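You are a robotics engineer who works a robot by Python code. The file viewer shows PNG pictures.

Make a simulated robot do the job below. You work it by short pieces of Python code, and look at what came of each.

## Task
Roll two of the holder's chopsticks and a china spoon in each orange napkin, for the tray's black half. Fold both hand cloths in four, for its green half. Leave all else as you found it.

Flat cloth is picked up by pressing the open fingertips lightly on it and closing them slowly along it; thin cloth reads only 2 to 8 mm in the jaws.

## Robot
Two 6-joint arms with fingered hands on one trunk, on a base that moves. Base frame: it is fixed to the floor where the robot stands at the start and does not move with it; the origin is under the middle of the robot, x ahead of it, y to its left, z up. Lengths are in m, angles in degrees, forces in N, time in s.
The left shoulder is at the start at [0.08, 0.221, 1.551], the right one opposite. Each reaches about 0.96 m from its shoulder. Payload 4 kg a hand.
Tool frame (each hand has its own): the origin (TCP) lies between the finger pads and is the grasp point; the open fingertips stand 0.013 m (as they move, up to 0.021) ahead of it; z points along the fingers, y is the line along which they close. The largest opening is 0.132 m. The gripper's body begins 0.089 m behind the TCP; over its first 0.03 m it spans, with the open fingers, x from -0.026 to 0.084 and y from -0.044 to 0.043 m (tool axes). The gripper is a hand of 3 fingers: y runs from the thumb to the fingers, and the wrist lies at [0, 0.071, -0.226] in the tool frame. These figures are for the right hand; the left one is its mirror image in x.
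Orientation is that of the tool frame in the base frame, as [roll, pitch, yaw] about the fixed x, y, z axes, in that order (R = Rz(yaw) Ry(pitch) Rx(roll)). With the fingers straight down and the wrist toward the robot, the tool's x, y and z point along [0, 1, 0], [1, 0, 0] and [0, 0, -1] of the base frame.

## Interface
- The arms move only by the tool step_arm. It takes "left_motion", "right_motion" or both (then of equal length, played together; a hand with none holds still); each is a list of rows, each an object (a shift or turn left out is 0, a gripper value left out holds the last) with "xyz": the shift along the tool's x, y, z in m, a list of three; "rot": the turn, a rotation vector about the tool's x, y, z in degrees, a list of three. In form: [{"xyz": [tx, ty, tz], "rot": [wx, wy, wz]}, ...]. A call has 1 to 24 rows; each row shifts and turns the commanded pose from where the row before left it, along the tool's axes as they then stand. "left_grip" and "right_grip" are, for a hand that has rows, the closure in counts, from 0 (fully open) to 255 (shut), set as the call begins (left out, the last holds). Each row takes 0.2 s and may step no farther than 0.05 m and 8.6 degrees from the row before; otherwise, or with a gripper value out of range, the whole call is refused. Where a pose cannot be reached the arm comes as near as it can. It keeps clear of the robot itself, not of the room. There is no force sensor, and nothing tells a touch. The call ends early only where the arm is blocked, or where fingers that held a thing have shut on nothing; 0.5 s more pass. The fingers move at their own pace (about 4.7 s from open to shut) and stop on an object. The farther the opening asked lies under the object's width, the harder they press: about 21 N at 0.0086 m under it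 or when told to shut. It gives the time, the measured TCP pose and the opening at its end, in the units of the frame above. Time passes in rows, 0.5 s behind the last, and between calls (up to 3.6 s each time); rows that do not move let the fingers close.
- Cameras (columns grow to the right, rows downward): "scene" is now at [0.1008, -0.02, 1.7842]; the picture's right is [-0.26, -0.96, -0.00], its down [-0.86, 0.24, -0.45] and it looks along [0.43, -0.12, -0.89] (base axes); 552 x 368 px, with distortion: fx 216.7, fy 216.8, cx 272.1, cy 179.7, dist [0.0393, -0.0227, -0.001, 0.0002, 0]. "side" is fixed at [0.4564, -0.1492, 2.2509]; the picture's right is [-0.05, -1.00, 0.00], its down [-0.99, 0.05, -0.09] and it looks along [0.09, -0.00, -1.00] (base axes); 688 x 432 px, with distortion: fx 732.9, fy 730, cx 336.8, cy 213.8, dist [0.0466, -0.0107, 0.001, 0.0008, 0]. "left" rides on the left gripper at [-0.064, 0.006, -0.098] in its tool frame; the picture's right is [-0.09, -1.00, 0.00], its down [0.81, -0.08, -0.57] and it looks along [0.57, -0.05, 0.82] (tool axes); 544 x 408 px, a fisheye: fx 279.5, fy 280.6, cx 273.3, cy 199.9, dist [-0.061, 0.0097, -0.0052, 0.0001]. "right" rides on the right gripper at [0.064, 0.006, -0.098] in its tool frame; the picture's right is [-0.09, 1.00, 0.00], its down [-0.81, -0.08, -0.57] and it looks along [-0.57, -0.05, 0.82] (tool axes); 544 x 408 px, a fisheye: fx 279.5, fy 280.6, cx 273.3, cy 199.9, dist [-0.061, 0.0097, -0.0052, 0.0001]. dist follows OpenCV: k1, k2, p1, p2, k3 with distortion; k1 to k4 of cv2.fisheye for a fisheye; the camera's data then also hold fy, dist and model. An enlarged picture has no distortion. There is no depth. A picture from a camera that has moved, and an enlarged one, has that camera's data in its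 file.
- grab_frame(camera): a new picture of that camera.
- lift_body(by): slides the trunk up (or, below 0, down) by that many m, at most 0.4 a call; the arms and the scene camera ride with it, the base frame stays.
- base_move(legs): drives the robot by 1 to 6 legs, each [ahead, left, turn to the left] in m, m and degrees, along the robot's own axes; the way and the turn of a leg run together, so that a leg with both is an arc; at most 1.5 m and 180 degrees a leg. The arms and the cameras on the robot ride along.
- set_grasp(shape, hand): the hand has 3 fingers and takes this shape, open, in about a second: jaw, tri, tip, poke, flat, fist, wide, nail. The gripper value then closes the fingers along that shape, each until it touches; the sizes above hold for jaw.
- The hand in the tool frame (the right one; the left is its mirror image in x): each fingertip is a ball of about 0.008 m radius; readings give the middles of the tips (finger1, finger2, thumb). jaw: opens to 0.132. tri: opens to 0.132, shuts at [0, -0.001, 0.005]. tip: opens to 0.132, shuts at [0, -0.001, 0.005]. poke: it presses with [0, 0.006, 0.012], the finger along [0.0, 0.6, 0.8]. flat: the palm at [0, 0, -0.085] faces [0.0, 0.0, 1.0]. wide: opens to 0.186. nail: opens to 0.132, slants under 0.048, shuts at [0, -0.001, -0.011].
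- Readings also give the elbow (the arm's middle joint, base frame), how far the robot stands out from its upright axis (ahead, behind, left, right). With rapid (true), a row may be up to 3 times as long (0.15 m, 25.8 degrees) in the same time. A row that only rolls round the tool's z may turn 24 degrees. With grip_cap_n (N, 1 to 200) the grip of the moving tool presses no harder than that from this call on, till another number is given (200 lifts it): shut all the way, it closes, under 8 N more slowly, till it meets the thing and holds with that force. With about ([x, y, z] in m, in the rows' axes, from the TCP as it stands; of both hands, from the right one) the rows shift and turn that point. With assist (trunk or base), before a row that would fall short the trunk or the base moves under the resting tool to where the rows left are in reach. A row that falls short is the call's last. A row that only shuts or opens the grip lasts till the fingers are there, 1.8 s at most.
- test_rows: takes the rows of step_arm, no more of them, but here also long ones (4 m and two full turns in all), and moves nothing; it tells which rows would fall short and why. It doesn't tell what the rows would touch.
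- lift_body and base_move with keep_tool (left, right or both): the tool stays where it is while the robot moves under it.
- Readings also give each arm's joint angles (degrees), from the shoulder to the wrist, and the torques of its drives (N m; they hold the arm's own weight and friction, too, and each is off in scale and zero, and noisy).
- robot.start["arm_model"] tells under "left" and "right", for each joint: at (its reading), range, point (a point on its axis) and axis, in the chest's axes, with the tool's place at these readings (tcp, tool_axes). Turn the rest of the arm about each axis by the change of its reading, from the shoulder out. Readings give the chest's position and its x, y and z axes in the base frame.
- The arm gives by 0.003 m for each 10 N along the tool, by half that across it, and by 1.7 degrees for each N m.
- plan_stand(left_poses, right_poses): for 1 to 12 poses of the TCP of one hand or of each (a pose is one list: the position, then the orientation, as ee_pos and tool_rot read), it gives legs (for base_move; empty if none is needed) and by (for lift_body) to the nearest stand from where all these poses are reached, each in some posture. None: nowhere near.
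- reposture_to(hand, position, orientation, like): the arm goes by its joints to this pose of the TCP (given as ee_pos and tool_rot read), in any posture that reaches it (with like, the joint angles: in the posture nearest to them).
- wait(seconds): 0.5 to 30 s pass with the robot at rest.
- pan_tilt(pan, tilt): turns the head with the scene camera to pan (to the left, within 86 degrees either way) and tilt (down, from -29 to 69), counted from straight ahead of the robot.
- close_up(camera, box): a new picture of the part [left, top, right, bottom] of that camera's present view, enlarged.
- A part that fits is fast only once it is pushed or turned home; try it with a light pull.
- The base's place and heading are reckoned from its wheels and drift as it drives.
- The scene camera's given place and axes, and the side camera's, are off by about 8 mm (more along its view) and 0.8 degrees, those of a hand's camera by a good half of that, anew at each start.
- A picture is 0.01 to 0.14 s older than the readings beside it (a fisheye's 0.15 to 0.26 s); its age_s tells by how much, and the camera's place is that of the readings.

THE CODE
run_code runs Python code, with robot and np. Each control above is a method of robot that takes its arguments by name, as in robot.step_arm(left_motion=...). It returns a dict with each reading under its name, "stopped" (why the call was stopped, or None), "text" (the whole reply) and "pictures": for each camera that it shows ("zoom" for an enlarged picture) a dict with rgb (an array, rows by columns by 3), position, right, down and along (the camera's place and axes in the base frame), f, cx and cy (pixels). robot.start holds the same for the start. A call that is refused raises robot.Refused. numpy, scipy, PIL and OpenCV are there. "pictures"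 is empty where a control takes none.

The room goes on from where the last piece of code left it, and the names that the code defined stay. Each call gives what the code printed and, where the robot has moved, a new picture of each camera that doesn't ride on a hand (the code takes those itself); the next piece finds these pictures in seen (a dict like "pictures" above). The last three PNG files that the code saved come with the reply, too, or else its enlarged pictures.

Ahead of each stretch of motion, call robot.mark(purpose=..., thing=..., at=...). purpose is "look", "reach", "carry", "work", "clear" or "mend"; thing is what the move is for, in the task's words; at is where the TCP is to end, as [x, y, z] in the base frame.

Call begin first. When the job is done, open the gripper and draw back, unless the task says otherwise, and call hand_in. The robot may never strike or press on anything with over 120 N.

Request:
begin()

```text
The code runs in /workdir/runs/start0.
time_s: 0.0
left_ee_pos: [0.7287, 0.2198, 1.0208]
left_tool_rot: [151.4, -0.1, 90.1]
left_opening: 0.1318
left_shape: jaw
left_fingertips: [[-0.0128, 0.0741, 0.0055], [0.0123, 0.074, 0.0048], [-0.0004, -0.0744, 0.0037]]
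left_joint angles: [0.0, 36.9, 0.0, 56.3, 0.0, -104.4, 0.0]
left_joint torques: [-0.64, 18.51, 1.28, 9.76, 0.0, 0.02, 0.0]
left_elbow: [0.335, 0.221, 1.274]
right_ee_pos: [0.3992, -0.6667, 0.9653]
right_tool_rot: [-179.9, 0.0, 90.0]
right_opening: 0.1318
right_shape: jaw
right_fingertips: [[0.0113, 0.0735, 0.0049], [-0.0116, 0.0748, 0.0047], [0.0002, -0.0753, 0.0041]]
right_joint angles: [49.0, 36.6, 0.0, 46.3, -30.8, -108.9, -52.4]
right_joint torques: [-1.24, 28.79, -0.24, 10.03, -0.53, -0.77, 0.08]
right_elbow: [0.247, -0.413, 1.273]
trunk travel left (down, up): [-0.803, 0.037]
robot x, y, heading: [0.0013, 0.0002, -0.1]
stands out: [0.81, 0.29, 0.29, 0.72]
chest position: [0.0047, -0.0019, 1.5507]
chest axes: [[1.0, 0.0, -0.0031], [0.0, 1.0, 0.0012], [0.0031, -0.0012, 1.0]]
head pan, tilt: [-15.3, 63.1]
at 0 s; pictures: scene, side
```

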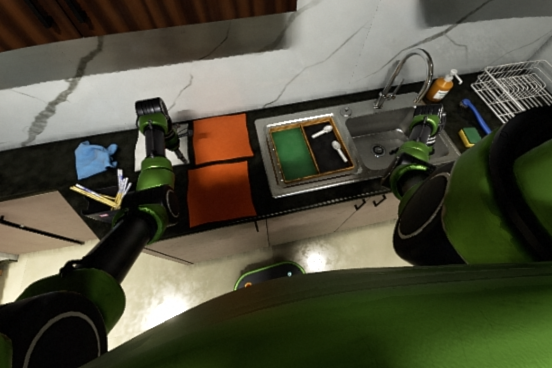

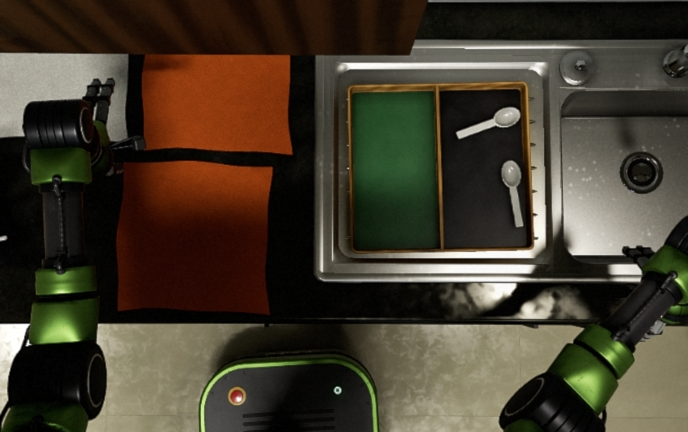

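```python
import numpy as np, cv2
from PIL import Image
print(robot.start.keys())
for k,v in robot.start.items():
    if k not in('pictures','text'): print(k, v)
for c,p in robot.start['pictures'].items():
    print(c,{k:(v if k!='rgb' else v.shape) for k,v in p.items()})
r=robot.close_up(camera='scene',box=[40,90,220,240])
print(r['text'])
r=robot.close_up(camera='scene',box=[160,90,400,250])
```

```text
dict_keys(['stopped', 'text', 'time_s', 'left_ee_pos', 'left_tool_rot', 'left_opening', 'left_shape', 'left_fingertips', 'left_joint angles', 'left_joint torques', 'left_elbow', 'right_ee_pos', 'right_tool_rot', 'right_opening', 'right_shape', 'right_fingertips', 'right_joint angles', 'right_joint torques', 'right_elbow', 'trunk travel left (down, up)', 'robot x, y, heading', 'stands out', 'chest position', 'chest axes', 'head pan, tilt', 'pictures', 'arm_model'])
stopped None
time_s 0.0
left_ee_pos [0.7287, 0.2198, 1.0208]
left_tool_rot [151.4, -0.1, 90.1]
left_opening 0.1318
left_shape jaw
left_fingertips [[-0.0128, 0.0741, 0.0055], [0.0123, 0.074, 0.0048], [-0.0004, -0.0744, 0.0037]]
left_joint angles [0.0, 36.9, 0.0, 56.3, 0.0, -104.4, 0.0]
left_joint torques [-0.64, 18.51, 1.28, 9.76, 0.0, 0.02, 0.0]
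left_elbow [0.335, 0.221, 1.274]
right_ee_pos [0.3992, -0.6667, 0.9653]
right_tool_rot [-179.9, 0.0, 90.0]
right_opening 0.1318
right_shape jaw
right_fingertips [[0.0113, 0.0735, 0.0049], [-0.0116, 0.0748, 0.0047], [0.0002, -0.0753, 0.0041]]
right_joint angles [49.0, 36.6, 0.0, 46.3, -30.8, -108.9, -52.4]
right_joint torques [-1.24, 28.79, -0.24, 10.03, -0.53, -0.77, 0.08]
right_elbow [0.247, -0.413, 1.273]
trunk travel left (down, up) [-0.803, 0.037]
robot x, y, heading [0.0013, 0.0002, -0.1]
stands out [0.81, 0.29, 0.29, 0.72]
chest position [0.0047, -0.0019, 1.5507]
chest axes [[1.0, 0.0, -0.0031], [0.0, 1.0, 0.0012], [0.0031, -0.0012, 1.0]]
head pan, tilt [-15.3, 63.1]
arm_model {'left': {'at': [0.02, 36.88, 0.0, 56.28, 0.01, -104.39, 0.0], 'range': [[-107.0, 107.0], [-66.0, 124.0], [0.0, 0.0], [2.0, 147.0], [-164.0, 164.0], [-115.0, 115.0], [-172.0, 172.0]], 'point': [[0.075, 0.2229, 0.1037], [0.0753, 0.2227, 0.0001], [0.1431, 0.2227, -0.0897], [0.3315, 0.2225, -0.2763], [0.443, 0.2225, -0.3078], [0.6752, 0.2226, -0.2943], [0.6617, 0.2225, -0.363]], 'axis': [[-0.0031, 0.0012, 1.0], [0.0004, -1.0, 0.0012], [0.0, 0.0, 0.0], [0.0004, -1.0, 0.0012], [-0.9983, -0.0005, -0.0582], [0.0004, -1.0, 0.0015], [0.1917, 0.0015, 0.9815]], 'slides': [False, False, False, False, False, False, False], 'tcp': [0.7225, 0.2223, -0.5259], 'tool_axes': [[-0.0005, 1.0, -0.0015], [0.8751, 0.0011, 0.484], [0.484, -0.0011, -0.8751]]}, 'right': {'at': [48.99, 36.64, 0.0, 46.35, -30.8, -108.87, -52.36], 'range': [[-107.0, 107.0], [-66.0, 124.0], [0.0, 0.0], [2.0, 147.0], [-164.0, 164.0], [-115.0, 115.0], [-172.0, 172.0]], 'point': [[0.075, -0.2188, 0.1043], [0.0753, -0.2189, 0.0006], [0.1196, -0.2697, -0.0894], [0.2429, -0.4111, -0.2769], [0.3113, -0.4897, -0.3276], [0.4629, -0.6639, -0.3553],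 [0.4181, -0.664, -0.4091]], 'axis': [[0.0031, -0.0012, -1.0], [-0.7546, -0.6562, -0.0015], [0.0, 0.0, 0.0], [-0.7546, -0.6562, -0.0015], [0.6516, -0.7491, -0.1192], [-0.6087, -0.6101, 0.5072], [-0.6391, -0.0018, -0.7692]], 'slides': [False, False, False, False, False, False, False], 'tcp': [0.3933, -0.6643, -0.5812], 'tool_axes': [[-0.0006, 1.0, -0.0018], [1.0, 0.0006, 0.0049], [0.0049, -0.0018, -1.0]]}}
scene {'position': array([ 0.1008, -0.02  ,  1.7842]), 'right': array([-2.633e-01, -9.647e-01, -4.000e-04]), 'down': array([-0.862 ,  0.2355, -0.449 ]), 'along': array([ 0.4332, -0.1179, -0.8936]), 'f': 216.7, 'cx': 272.1, 'cy': 179.7, 'fy': 216.8, 'dist': array([ 0.0393, -0.0227, -0.001 ,  0.0002,  0.    ]), 'model': 'radial', 'age_s': 0.03, 'rgb': (368, 552, 3)}
right {'position': array([ 0.4047, -0.6026,  1.0632]), 'right': array([ 9.956e-01, -9.310e-02, -3.000e-04]), 'down': array([-0.076 , -0.815 ,  0.5745]), 'along': array([-0.0537, -0.5721, -0.8185]), 'f': 279.5, 'cx': 273.3, 'cy': 199.9, 'fy': 280.6, 'dist': array([-0.061 ,  0.0097, -0.0052,  0.0001]), 'model': 'fisheye', 'age_s': 0.22, 'rgb': (408, 544, 3)}
left {'position': array([0.6877, 0.1559, 1.109 ]), 'right': array([-0.8738, -0.0918, -0.4776]), 'down': array([-0.342 ,  0.814 ,  0.4694]), 'along': array([ 0.3457,  0.5734, -0.7427]), 'f': 279.5, 'cx': 273.3, 'cy': 199.9, 'fy': 280.6, 'dist': array([-0.061 ,  0.0097, -0.0052,  0.0001]), 'model': 'fisheye', 'age_s': 0.188, 'rgb': (408, 544, 3)}
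side {'position': array([ 0.4564, -0.1492,  2.2509]), 'right': array([-0.0533, -0.9986,  0.    ]), 'down': array([-0.9949,  0.0532, -0.0854]), 'along': array([ 0.0853, -0.0046, -0.9963]), 'f': 732.9, 'cx': 336.8, 'cy': 213.8, 'fy': 730.0, 'dist': array([ 0.0466, -0.0107,  0.001 ,  0.0008,  0.    ]), 'model': 'radial', 'age_s': 0.038, 'rgb': (432, 688, 3)}
2.50 times; it has an f, cx and cy of its own
at 0 s; pictures: 002_zoom.png, 003_zoom.png
```

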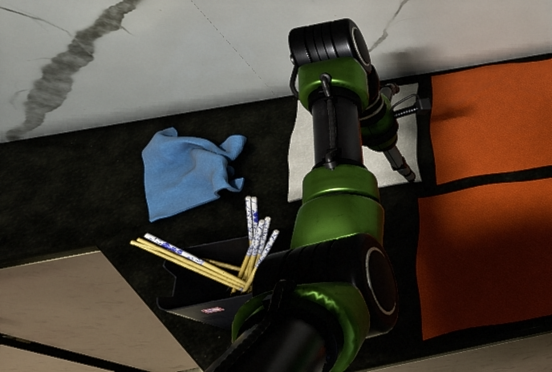

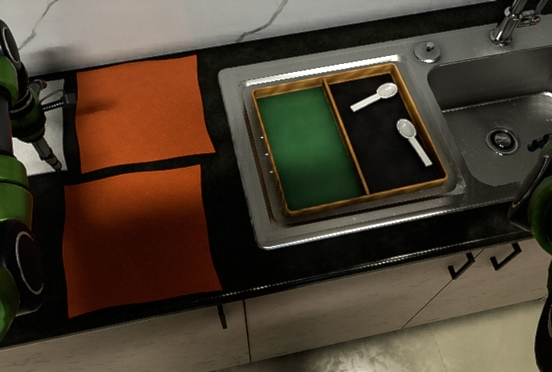

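```python
import os
print(os.getcwd(), os.listdir('.'))
def save(p,name,scale=1):
    im=Image.fromarray(p['rgb'])
    if scale!=1: im=im.resize((int(im.width*scale),int(im.height*scale)),Image.LANCZOS)
    im.save(name)
L=robot.grab_frame(camera='left')['pictures']['left']
R=robot.grab_frame(camera='right')['pictures']['right']
save(L,'L.png',2);save(R,'R.png',2)
z=robot.close_up(camera='scene',box=[60,160,160,240])['pictures']['zoom']
save(z,'z.png',2)
```

```text
/workdir/runs/start0 ['now.json', '.link', '.new', '.mark', '.shown', 'printed.txt', 'pics']
at 0 s; pictures: L.png, R.png, z.png
```

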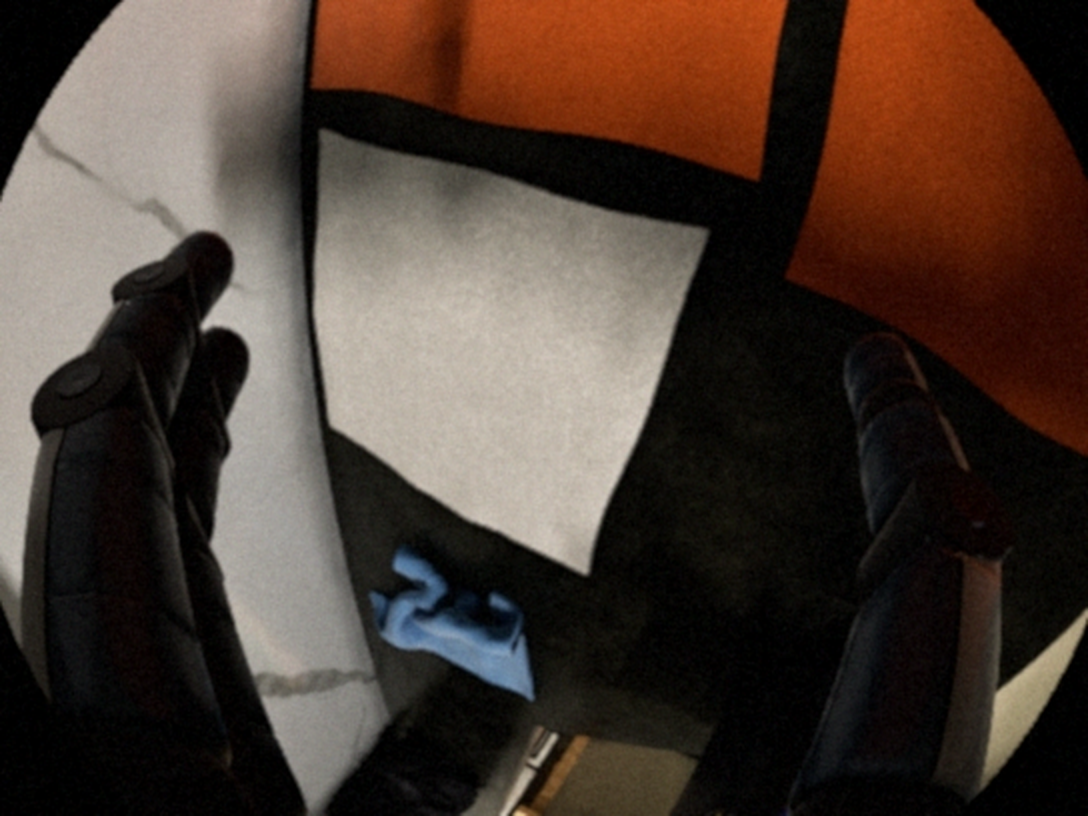

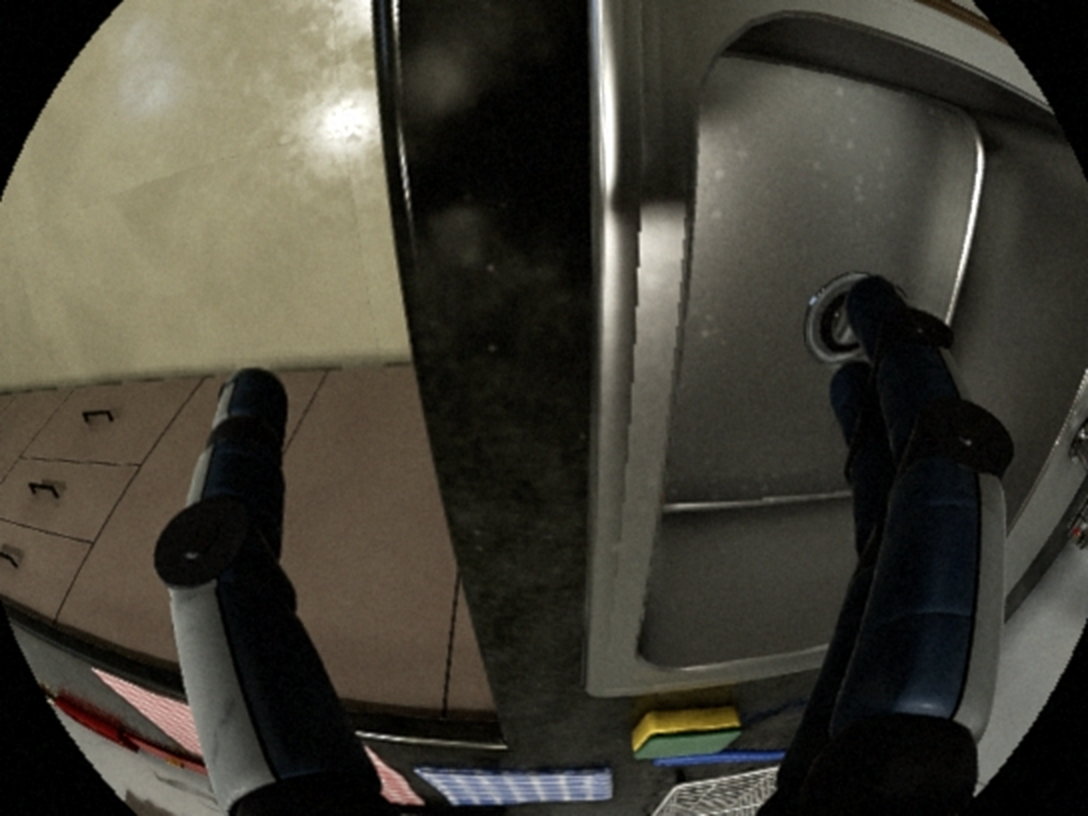

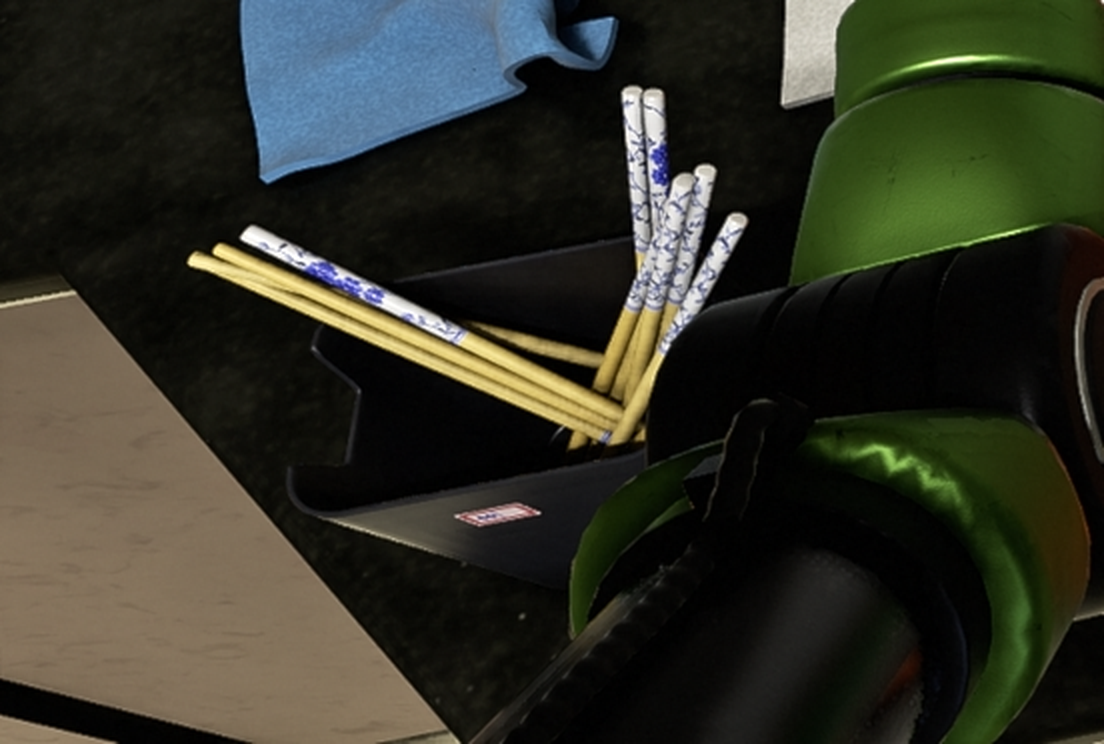

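```python
from scipy.spatial.transform import Rotation as Rot
def Kmat(p): return np.array([[p['f'],0,p['cx']],[0,p.get('fy',p['f']),p['cy']],[0,0,1.]])
def Rcam(p):
    M=np.stack([p['right'],p['down'],p['along']],1).astype(float)
    u,s,vt=np.linalg.svd(M); return u@vt
def ray(p,uv):
    uv=np.array(uv,float).reshape(-1,1,2)
    m=p.get('model',None)
    if m=='fisheye': n=cv2.fisheye.undistortPoints(uv,Kmat(p),np.array(p['dist'],float)[:4])
    elif m=='radial': n=cv2.undistortPoints(uv,Kmat(p),np.array(p['dist'],float))
    else: n=cv2.undistortPoints(uv,Kmat(p),np.zeros(5))
    n=n.reshape(-1,2); d=np.c_[n,np.ones(len(n))]@Rcam(p).T
    return d/np.linalg.norm(d,axis=1,keepdims=True)
def onz(p,uv,z):
    d=ray(p,uv); o=np.array(p['position']); t=(z-o[2])/d[:,2]
    return np.squeeze(o+d*t[:,None])
def proj(p,X):
    X=np.array(X,float).reshape(-1,3); c=(X-p['position'])@Rcam(p)
    m=p.get('model',None); K=Kmat(p)
    if m=='fisheye':
        r=np.hypot(c[:,0],c[:,1]); th=np.arctan2(r,c[:,2]); k=p['dist']
        td=th*(1+k[0]*th**2+k[1]*th**4+k[2]*th**6+k[3]*th**8); s=td/np.maximum(r,1e-9)
        x=c[:,0]*s;y=c[:,1]*s; bad=th>1.35
    else:
        x=c[:,0]/c[:,2];y=c[:,1]/c[:,2]; bad=c[:,2]<=0
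        if m=='radial':
            k1,k2,p1,p2,k3=p['dist']; r2=x*x+y*y; bad|=r2>2.6; f=1+k1*r2+k2*r2**2+k3*r2**3
            x,y=x*f+2*p1*x*y+p2*(r2+2*x*x), y*f+p1*(r2+2*y*y)+2*p2*x*y
    uv=np.c_[K[0,0]*x+K[0,2],K[1,1]*y+K[1,2]]; uv[bad]=-1e4
    return uv
def tri(obs):
    A=np.zeros((3,3));b=np.zeros(3);rs=[]
    for p,uv in obs:
        d=ray(p,uv)[0];M=np.eye(3)-np.outer(d,d);A+=M;b+=M@p['position'];rs.append((M,p['position']))
    X=np.linalg.solve(A,b); return X,[round(float(np.linalg.norm(M@(X-o))),4) for M,o in rs]
def ortho(p,z,xr,yr,res=0.001,name=None,grid=0.05,gain=1.0,pts=None):
    # top view: up = +x, right = -y
    xs=np.arange(xr[1],xr[0],-res); ys=np.arange(yr[1],yr[0],-res)
    XX,YY=np.meshgrid(xs,ys,indexing='ij')
    uv=proj(p,np.c_[XX.ravel(),YY.ravel(),np.full(XX.size,z)]).reshape(XX.shape+(2,)).astype(np.float32)
    im=cv2.remap(p['rgb'],uv[...,0],uv[...,1],cv2.INTER_CUBIC)
    if gain!=1: im=(255*(im/255.)**(1/gain)).astype(np.uint8)
    im=np.ascontiguousarray(im)
    if grid:
        ov=im.copy()
        for x in np.arange(np.ceil(xr[0]/grid)*grid,xr[1],grid):
            r=int(round((xr[1]-x)/res)); cv2.line(ov,(0,r),(im.shape[1],r),(0,255,255),1)
        for y in np.arange(np.ceil(yr[0]/grid)*grid,yr[1],grid):
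            c=int(round((yr[1]-y)/res)); cv2.line(ov,(c,0),(c,im.shape[0]),(0,255,255),1)
        im=cv2.addWeighted(ov,0.3,im,0.7,0)
        for x in np.arange(np.ceil(xr[0]/grid)*grid,xr[1],grid):
            r=int(round((xr[1]-x)/res)); cv2.putText(im,'%.2f'%x,(2,r-2),0,0.4,(255,255,0),1)
        for y in np.arange(np.ceil(yr[0]/grid)*grid,yr[1],grid):
            c=int(round((yr[1]-y)/res)); cv2.putText(im,'%.2f'%y,(c+2,12),0,0.4,(255,255,0),1)
    if pts is not None:
        for q in pts: cv2.circle(im,(int((yr[1]-q[1])/res),int((xr[1]-q[0])/res)),3,(255,0,255),1)
    if name: Image.fromarray(im).save(name)
    return im
def zoom(cam,box):
    return robot.close_up(camera=cam,box=[int(round(b)) for b in box])['pictures']['zoom']
def gam(p,name,g=1.6,scale=2):
    im=(255*(p['rgb']/255.)**(1/g)).astype(np.uint8)
    Image.fromarray(im).resize((int(im.shape[1]*scale),int(im.shape[0]*scale)),Image.LANCZOS).save(name)
S0=robot.start['pictures']['scene'];D0=robot.start['pictures']['side']
zs1=zoom('side',[0,30,340,340]); zs2=zoom('side',[300,40,600,300]); zc=zoom('scene',[160,90,400,250])
print({k:(v if k!='rgb' else v.shape) for k,v in zs1.items()})
gam(zs1,'a.png');gam(zs2,'b.png');gam(zc,'c.png')
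```

```text
{'position': array([ 0.4564, -0.1492,  2.2509]), 'right': array([-0.0533, -0.9986,  0.    ]), 'down': array([-0.9949,  0.0532, -0.0854]), 'along': array([ 0.0853, -0.0046, -0.9963]), 'f': 1022.2, 'cx': 485.2, 'cy': 256.7, 'age_s': 0.038, 'rgb': (433, 688, 3)}
at 0 s; pictures: a.png, b.png, c.png
```

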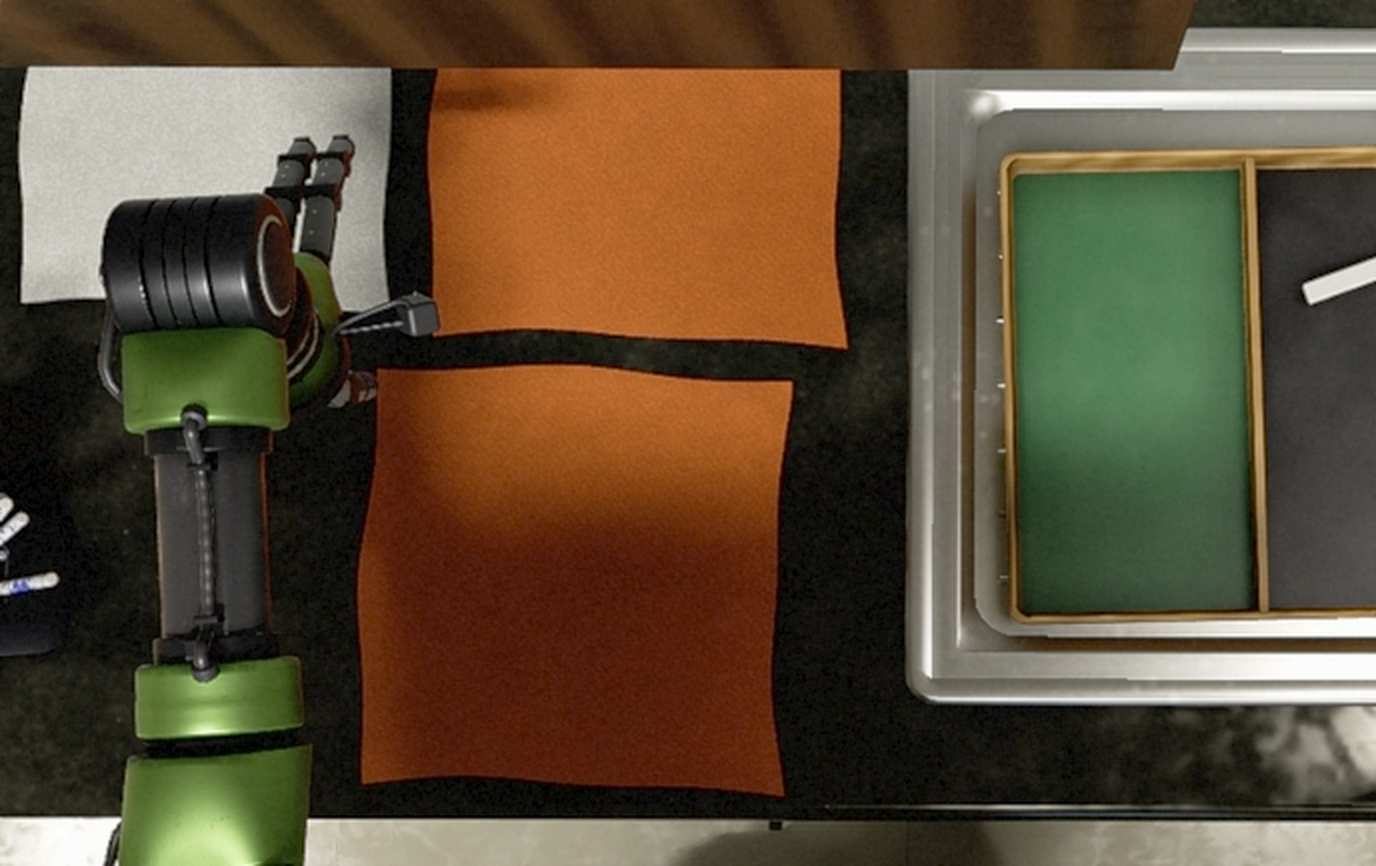

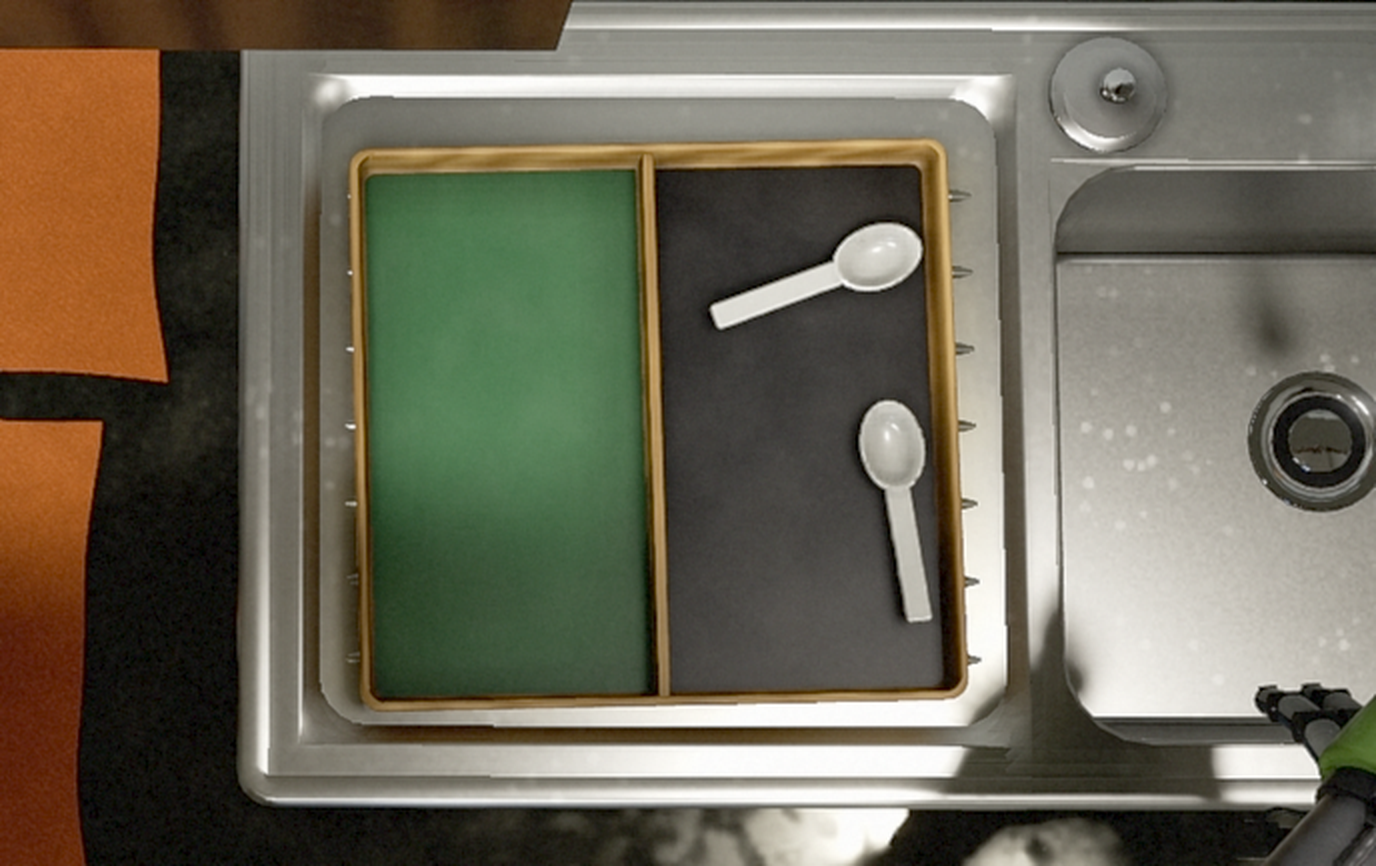

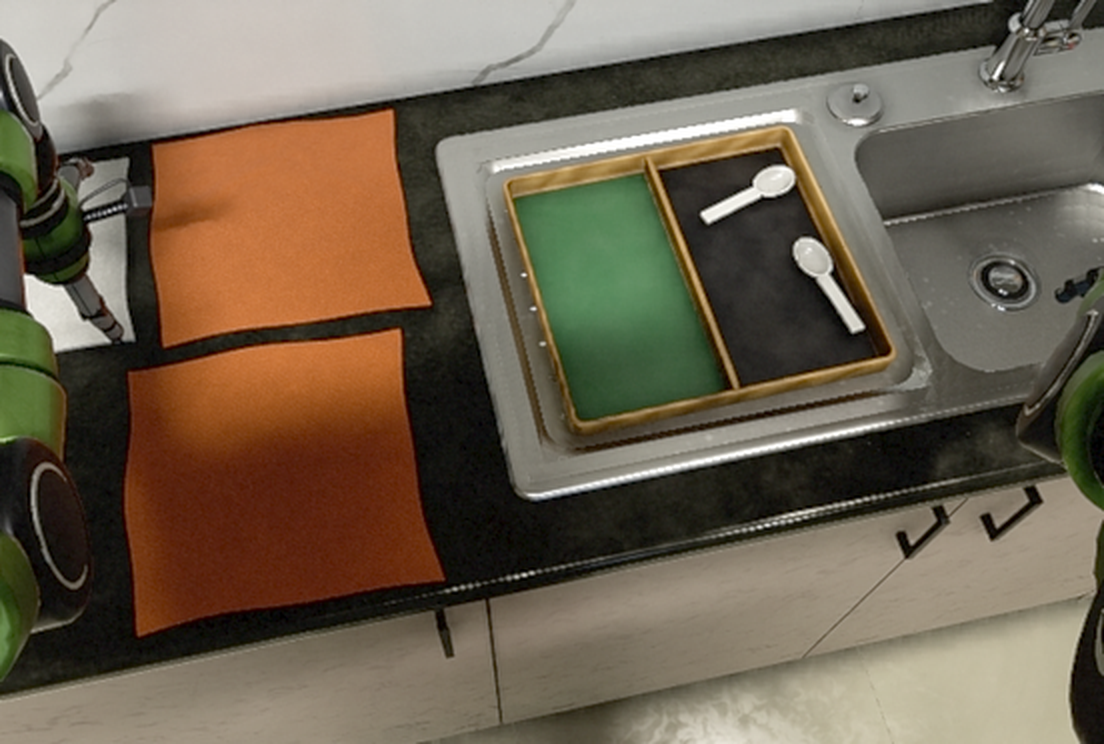

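```python
h=lambda u,v:((u-0.5)/2,(v-0.5)/2)
P={'N1 fl':[(zs1,h(377,369)),(zc,h(129,372)),(L,h(787,277))],
'N1 fr':[(zs1,h(793,381)),(zc,h(401,329))],
'N1 nr':[(zs1,h(784,796)),(zc,h(444,580))],
'N1 nl':[(zs1,h(362,783)),(zc,h(138,636))],
'N2 nl':[(zs1,h(433,336)),(zc,h(163,347)),(L,h(761,181))],
'N2 nr':[(zs1,h(848,348)),(zc,h(431,305))],
'N2 fl':[(zc,h(153,144)),(L,h(312,89))],
'W nr':[(zc,h(134,341)),(L,h(710,229))],
'W fr':[(zc,h(129,158)),(L,h(319,128))],
'W nl':[(zs1,h(22,302)),(L,h(588,576))],
'sp1 end':[(zs2,h(715,318)),(zc,h(704,217))],
'sp2 end':[(zs2,h(920,620)),(zc,h(858,331))],
'div near':[(zs2,h(664,694)),(zc,h(736,387))],
'div far':[(zs2,h(647,157)),(zc,h(649,160))],
'knob':[(zs2,h(1118,84)),(zc,h(860,91))],
}
for k,o in P.items():
    X,e=tri(o);print(k,X.round(4),e)
    if len(o)==3:
        for i in range(2): print('    ',tri([o[i],o[2]]))
```

```text
N1 fl [0.6917 0.2319 0.8837] [0.0076, 0.001, 0.0066]
     (array([0.69176579, 0.23275988, 0.88270035]), [0.0071, 0.0071])
     (array([0.69089892, 0.22801253, 0.88358451]), [0.0027, 0.0027])
N1 fr [ 0.6683 -0.0448  0.8859] [0.0043, 0.0043]
N1 nr [ 0.3917 -0.0257  0.8877] [0.0038, 0.0038]
N1 nl [0.4159 0.255  0.8786] [0.004, 0.004]
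N2 nl [0.7104 0.1936 0.8891] [0.0063, 0.0018, 0.0052]
     (array([0.70019037, 0.17881577, 0.96499377]), [0.0026, 0.0026])
     (array([0.70977561, 0.19081262, 0.88743601]), [0.0022, 0.0022])
N2 nr [ 0.6889 -0.0823  0.886 ] [0.0037, 0.0037]
N2 fl [1.0077 0.176  0.8619] [0.004, 0.004]
W nr [0.7276 0.2191 0.8827] [0.0033, 0.0033]
W fr [0.9871 0.2035 0.8702] [0.0035, 0.0035]
W nl [0.7561 0.4905 0.8575] [0.0011, 0.0011]
sp1 end [ 0.7028 -0.3886  0.914 ] [0.0039, 0.0039]
sp2 end [ 0.5285 -0.4907  0.9114] [0.0042, 0.0042]
div near [ 0.4957 -0.3452  0.9211] [0.0035, 0.0035]
div far [ 0.7969 -0.3581  0.9093] [0.0044, 0.0044]
knob [ 0.8218 -0.6212  0.919 ] [0.0038, 0.0038]
at 0 s; pictures: none, as the robot has not moved
```

```python
AM=robot.start['arm_model']
def rv(a,deg): return Rot.from_rotvec(np.array(a)/np.linalg.norm(a)*np.radians(deg)).as_matrix()
def rpy2R(r): return Rot.from_euler('xyz',r,degrees=True).as_matrix()
def R2rpy(M): return Rot.from_matrix(M).as_euler('xyz',degrees=True)
JI=[0,1,3,4,5,6]
def fk_chest(hand,q,full=False):
    m=AM[hand]; Rm=np.eye(3); t=np.zeros(3); pts=[];axs=[]
    for i in JI:
        a=np.array(m['axis'][i]);a=a/np.linalg.norm(a); p=np.array(m['point'][i])
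        pts.append(Rm@p+t); axs.append(Rm@a)
        Ri=rv(a,q[i]-m['at'][i])
        t=Rm@(p-Ri@p)+t; Rm=Rm@Ri
    T=np.array(m['tool_axes']).T; u,s,vt=np.linalg.svd(T);T=u@vt
    if full: return Rm@np.array(m['tcp'])+t,Rm@T,np.array(pts),np.array(axs)
    return Rm@np.array(m['tcp'])+t,Rm@T
state=dict(robot.start)
def chest(st=None):
    st=st or state
    C=np.array(st['chest axes']).T; u,s,vt=np.linalg.svd(C)
    return np.array(st['chest position']),u@vt
def ik(hand,pos,Rt,q0,ch=None,it=60):
    cp,cR=ch if ch is not None else chest()
    p=cR.T@(np.array(pos)-cp); Rr=cR.T@Rt
    q=np.array(q0,float).copy(); rng=np.array(AM[hand]['range'])
    for k in range(it):
        x,Rm,pts,axs=fk_chest(hand,q,True)
        e=np.r_[p-x,0.3*Rot.from_matrix(Rr@Rm.T).as_rotvec()]
        if np.linalg.norm(e)<1e-5: break
        J=np.r_[np.cross(axs,x-pts).T,0.3*axs.T]
        dq=np.degrees(np.linalg.solve(J.T@J+1e-4*np.eye(6),J.T@e)); dq*=min(1,25/max(1e-9,abs(dq).max()))
        q[JI]+=dq; q=np.clip(q,rng[:,0],rng[:,1])
    x,Rm,pts,axs=fk_chest(hand,q,True)
    ep=np.linalg.norm(p-x); er=np.degrees(np.linalg.norm(Rot.from_matrix(Rr@Rm.T).as_rotvec()))
    return q,ep,er,pts@cR.T+cp
for hd in('left','right'):
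    x,Rm=fk_chest(hd,state[hd+'_joint angles']);cp,cR=chest();print(cR@x+cp,R2rpy(cR@Rm))
z1=zoom('scene',[305,118,355,168]); z2=zoom('side',[440,95,550,235]); z3=zoom('scene',[65,135,125,185])
gam(z1,'a.png',1.3);gam(z2,'b.png',1.3);gam(z3,'c.png',1.3)
```

```text
[0.72579798 0.22084777 1.0231834 ] [1.51201517e+02 6.97822473e-03 9.00073532e+01]
[ 0.39560323 -0.66489406  0.96687881] [ 1.79974173e+02 -7.75002485e-02  9.00397241e+01]
at 0 s; pictures: a.png, b.png, c.png
```

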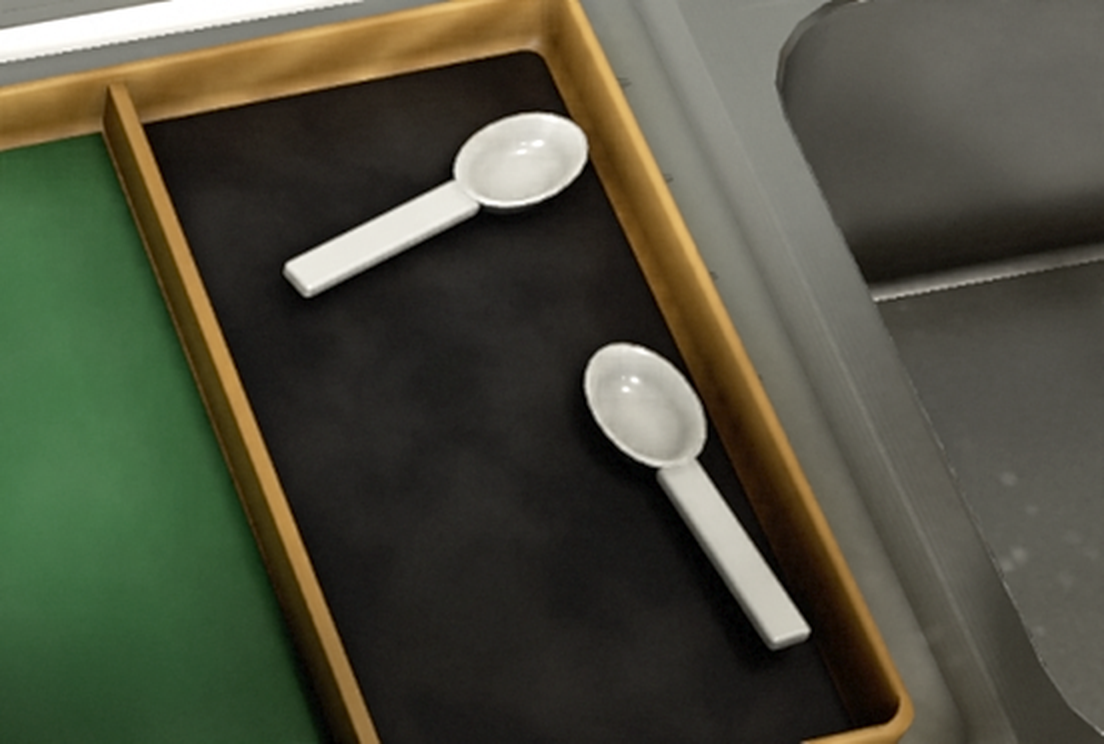

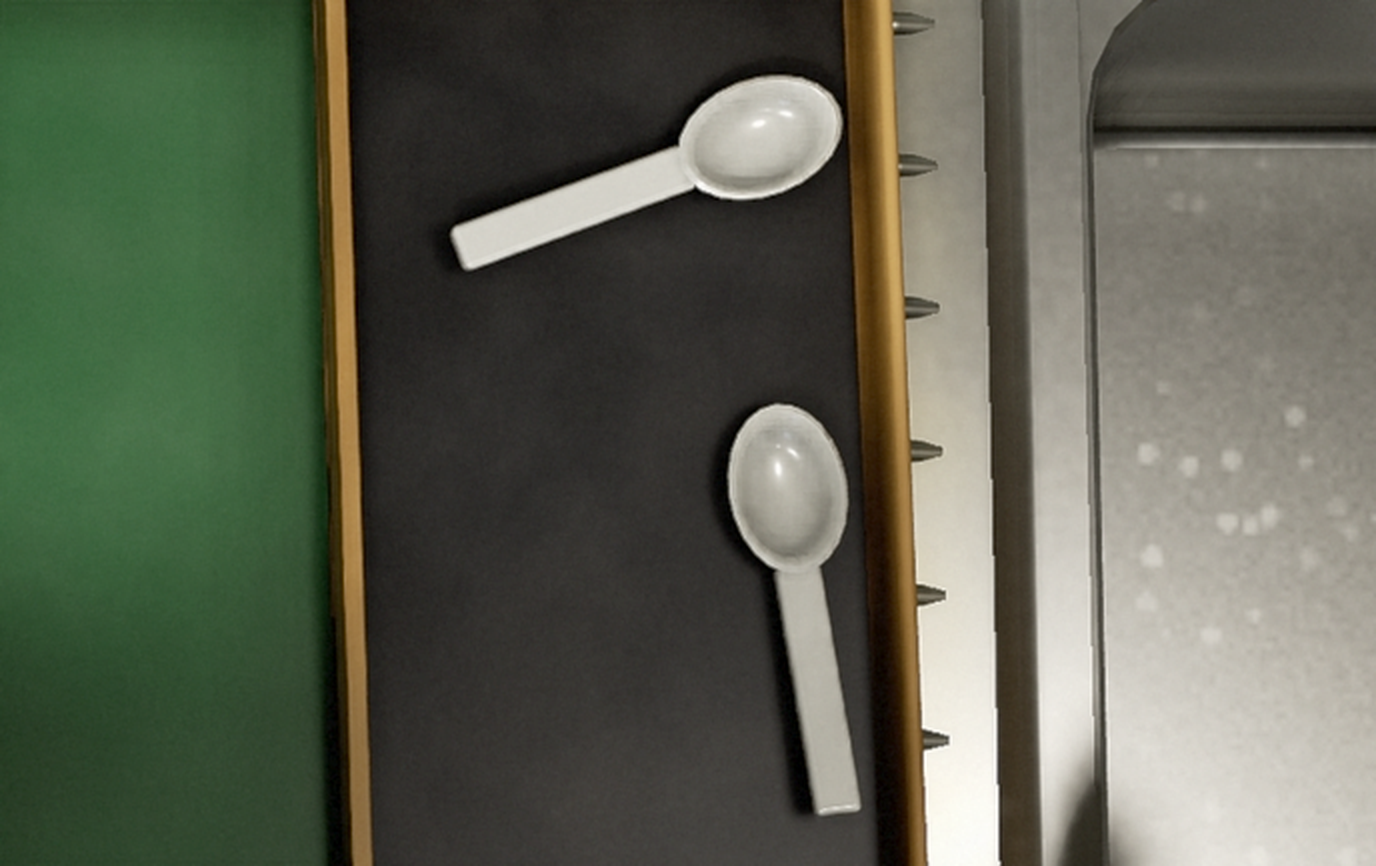

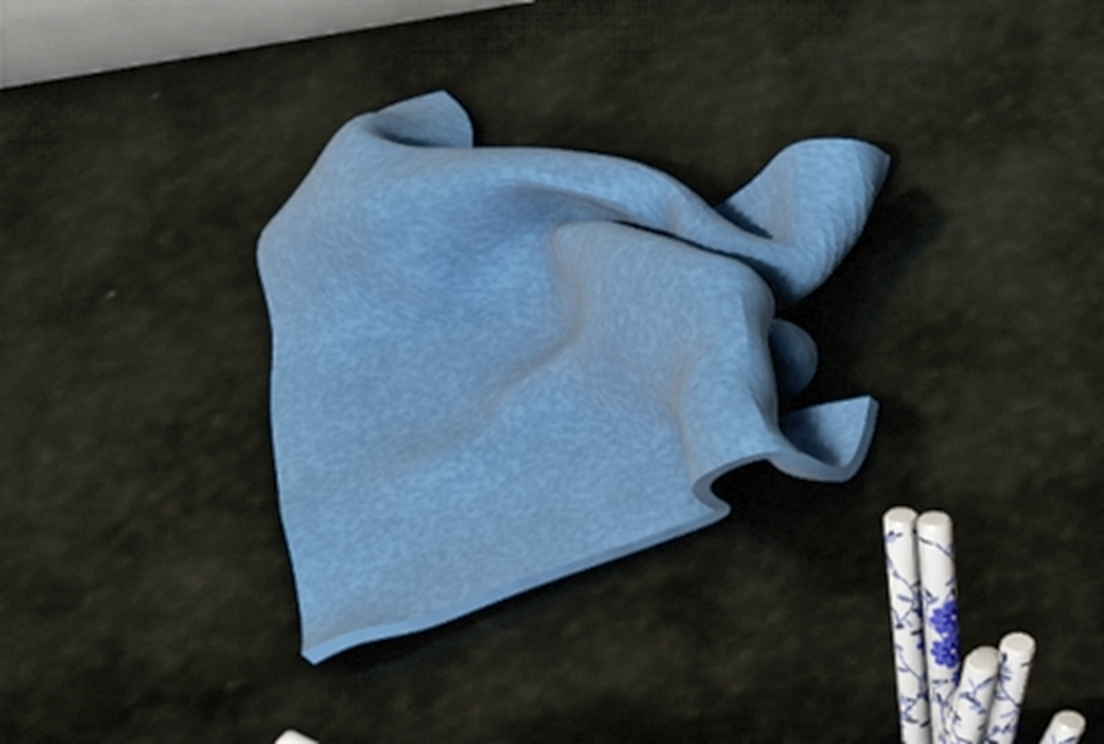

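```python
z4=zoom('side',[0,170,110,270]); z5=zoom('scene',[95,165,150,220]); z6=zoom('left',[200,330,400,408])
gam(z4,'a.png',1.8);gam(z5,'b.png',1.8);gam(z6,'c.png',1.8)
```

```text
at 0 s; pictures: a.png, b.png, c.png
```

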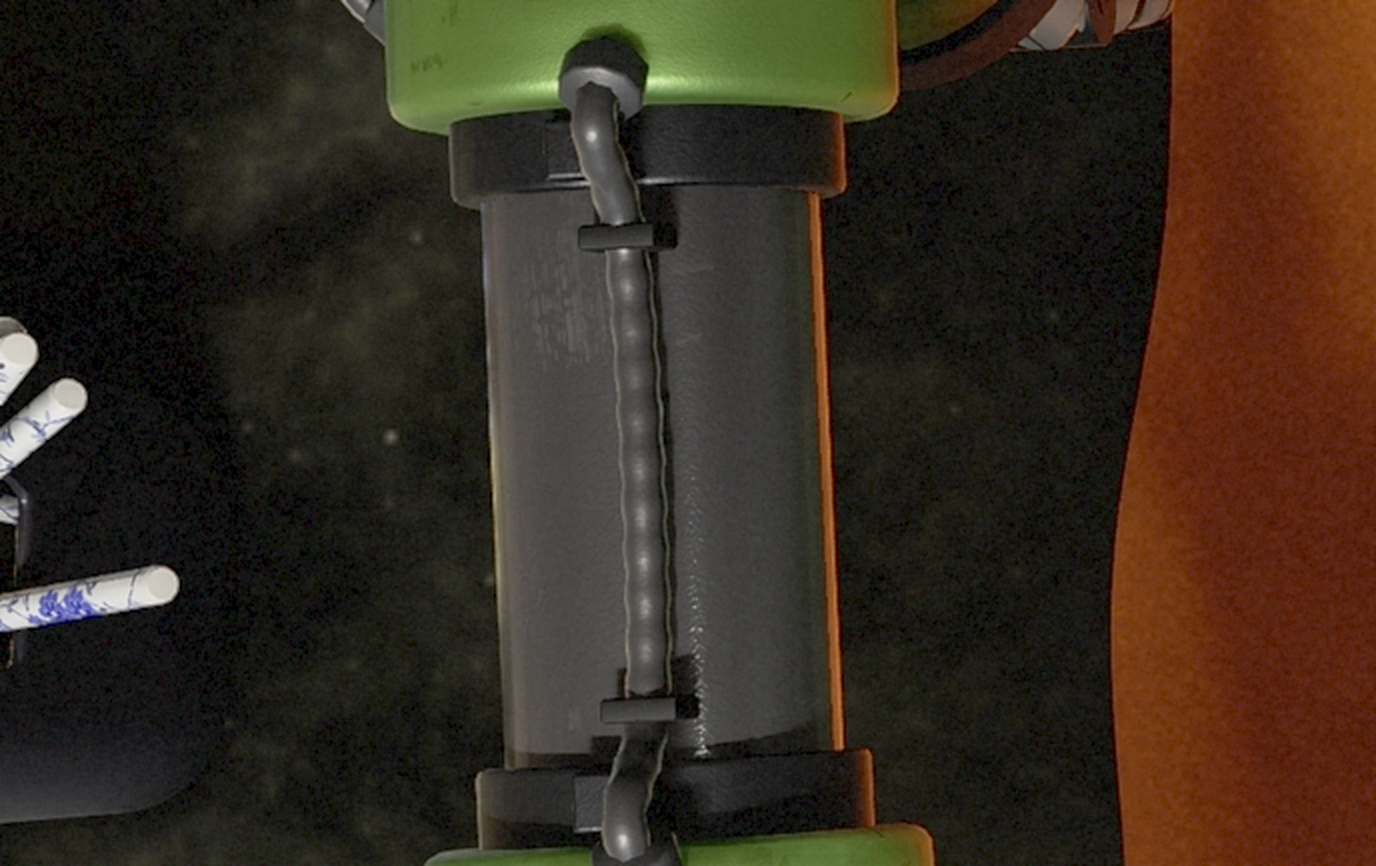

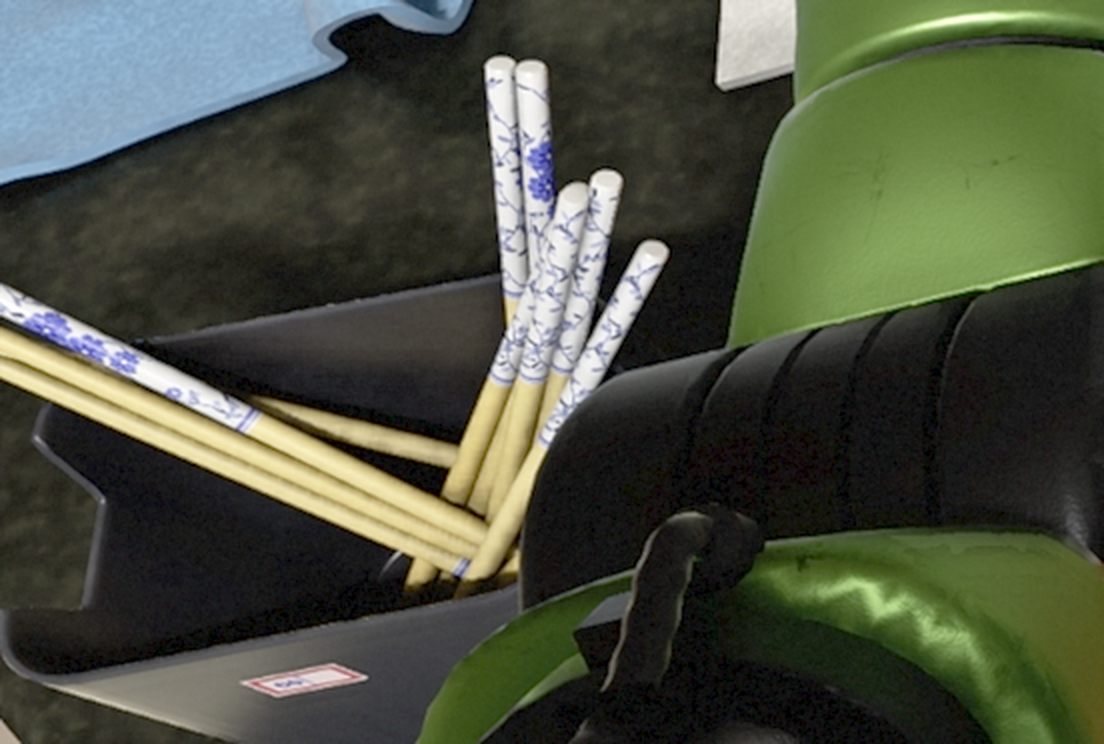

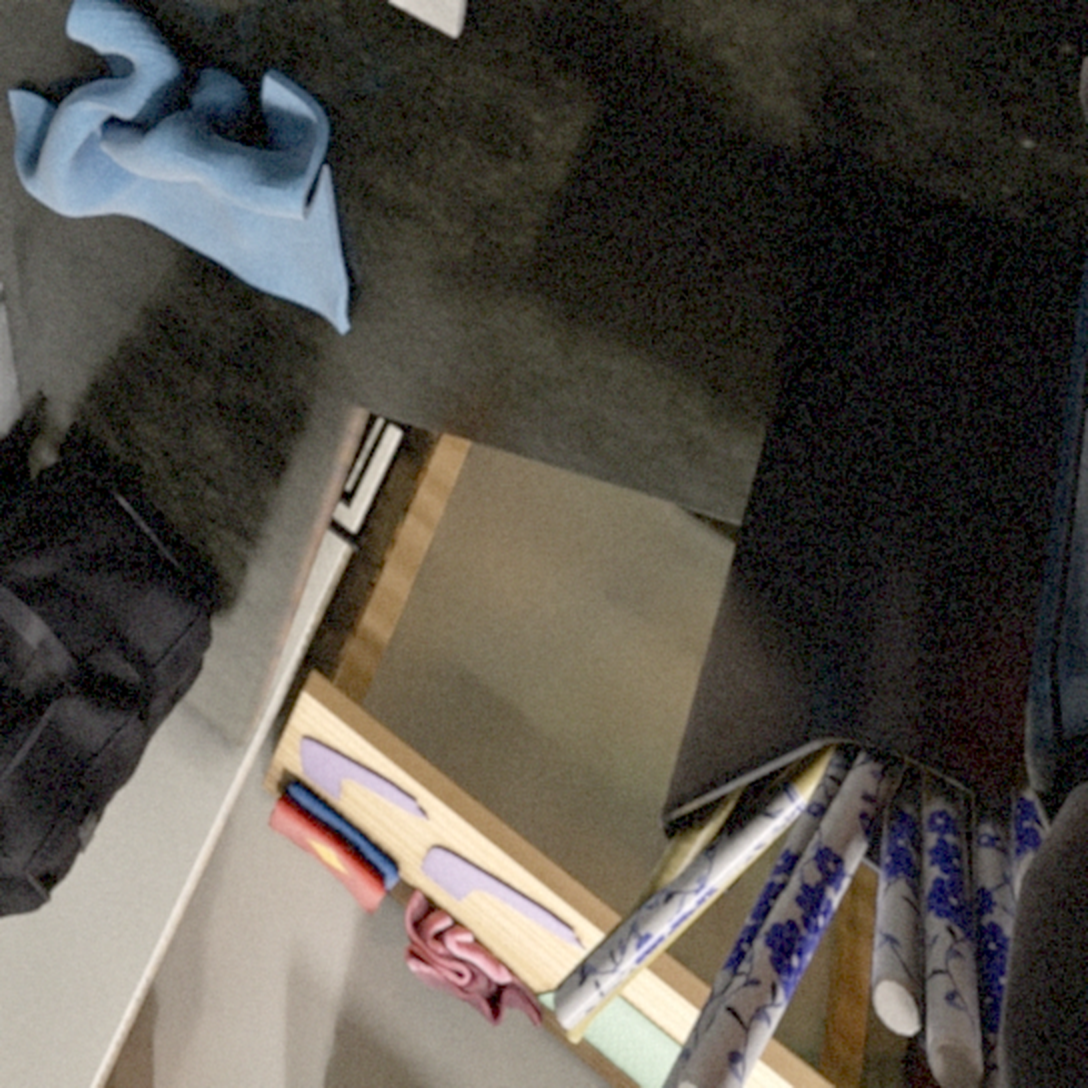

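```python
sd=[(160,584),(68,396),(18,352),(8,328)]
sc=[(653,250),(606,178),(573,190),(532,68),(499,64)]
for i,a in enumerate(sd):
    for j,b in enumerate(sc):
        X,e=tri([(z4,h(*a)),(z5,h(*b))])
        if e[0]<0.012: print(i,j,X.round(4),e)
z7=zoom('scene',[0,0,552,368]); z8=zoom('left',[150,300,544,408]); z9=zoom('left',[300,380,420,408])
gam(z7,'a.png',1.8);gam(z8,'b.png',1.8);gam(z9,'c.png',1.8)
```

```text
0 0 [0.5451 0.3643 1.1038] [0.0012, 0.0012]
0 1 [0.5414 0.3492 1.1446] [0.0041, 0.0041]
0 2 [0.5407 0.3534 1.1436] [0.0077, 0.0077]
0 3 [0.5362 0.3287 1.2003] [0.0082, 0.0082]
0 4 [0.535  0.3292 1.2059] [0.0111, 0.0111]
1 0 [0.5877 0.4057 1.039 ] [0.003, 0.003]
1 1 [0.5822 0.3878 1.0858] [0.0003, 0.0003]
1 2 [0.5817 0.3928 1.0841] [0.0042, 0.0042]
1 3 [0.5745 0.3637 1.1491] [0.005, 0.005]
1 4 [0.5732 0.3642 1.1551] [0.0082, 0.0082]
2 0 [0.5989 0.4191 1.0224] [0.0065, 0.0065]
2 1 [0.593  0.4005 1.0705] [0.003, 0.003]
2 2 [0.5927 0.4058 1.0683] [0.001, 0.001]
2 3 [0.5848 0.3754 1.1357] [0.002, 0.002]
2 4 [0.5835 0.376  1.1416] [0.0052, 0.0052]
3 0 [0.6048 0.4247 1.0135] [0.007, 0.007]
3 1 [0.5986 0.4057 1.0624] [0.0033, 0.0033]
3 2 [0.5984 0.4111 1.0601] [0.0007, 0.0007]
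3 3 [0.59   0.38   1.1287] [0.0017, 0.0017]
3 4 [0.5887 0.3807 1.1347] [0.005, 0.005]
at 0 s; pictures: a.png, b.png, c.png
```

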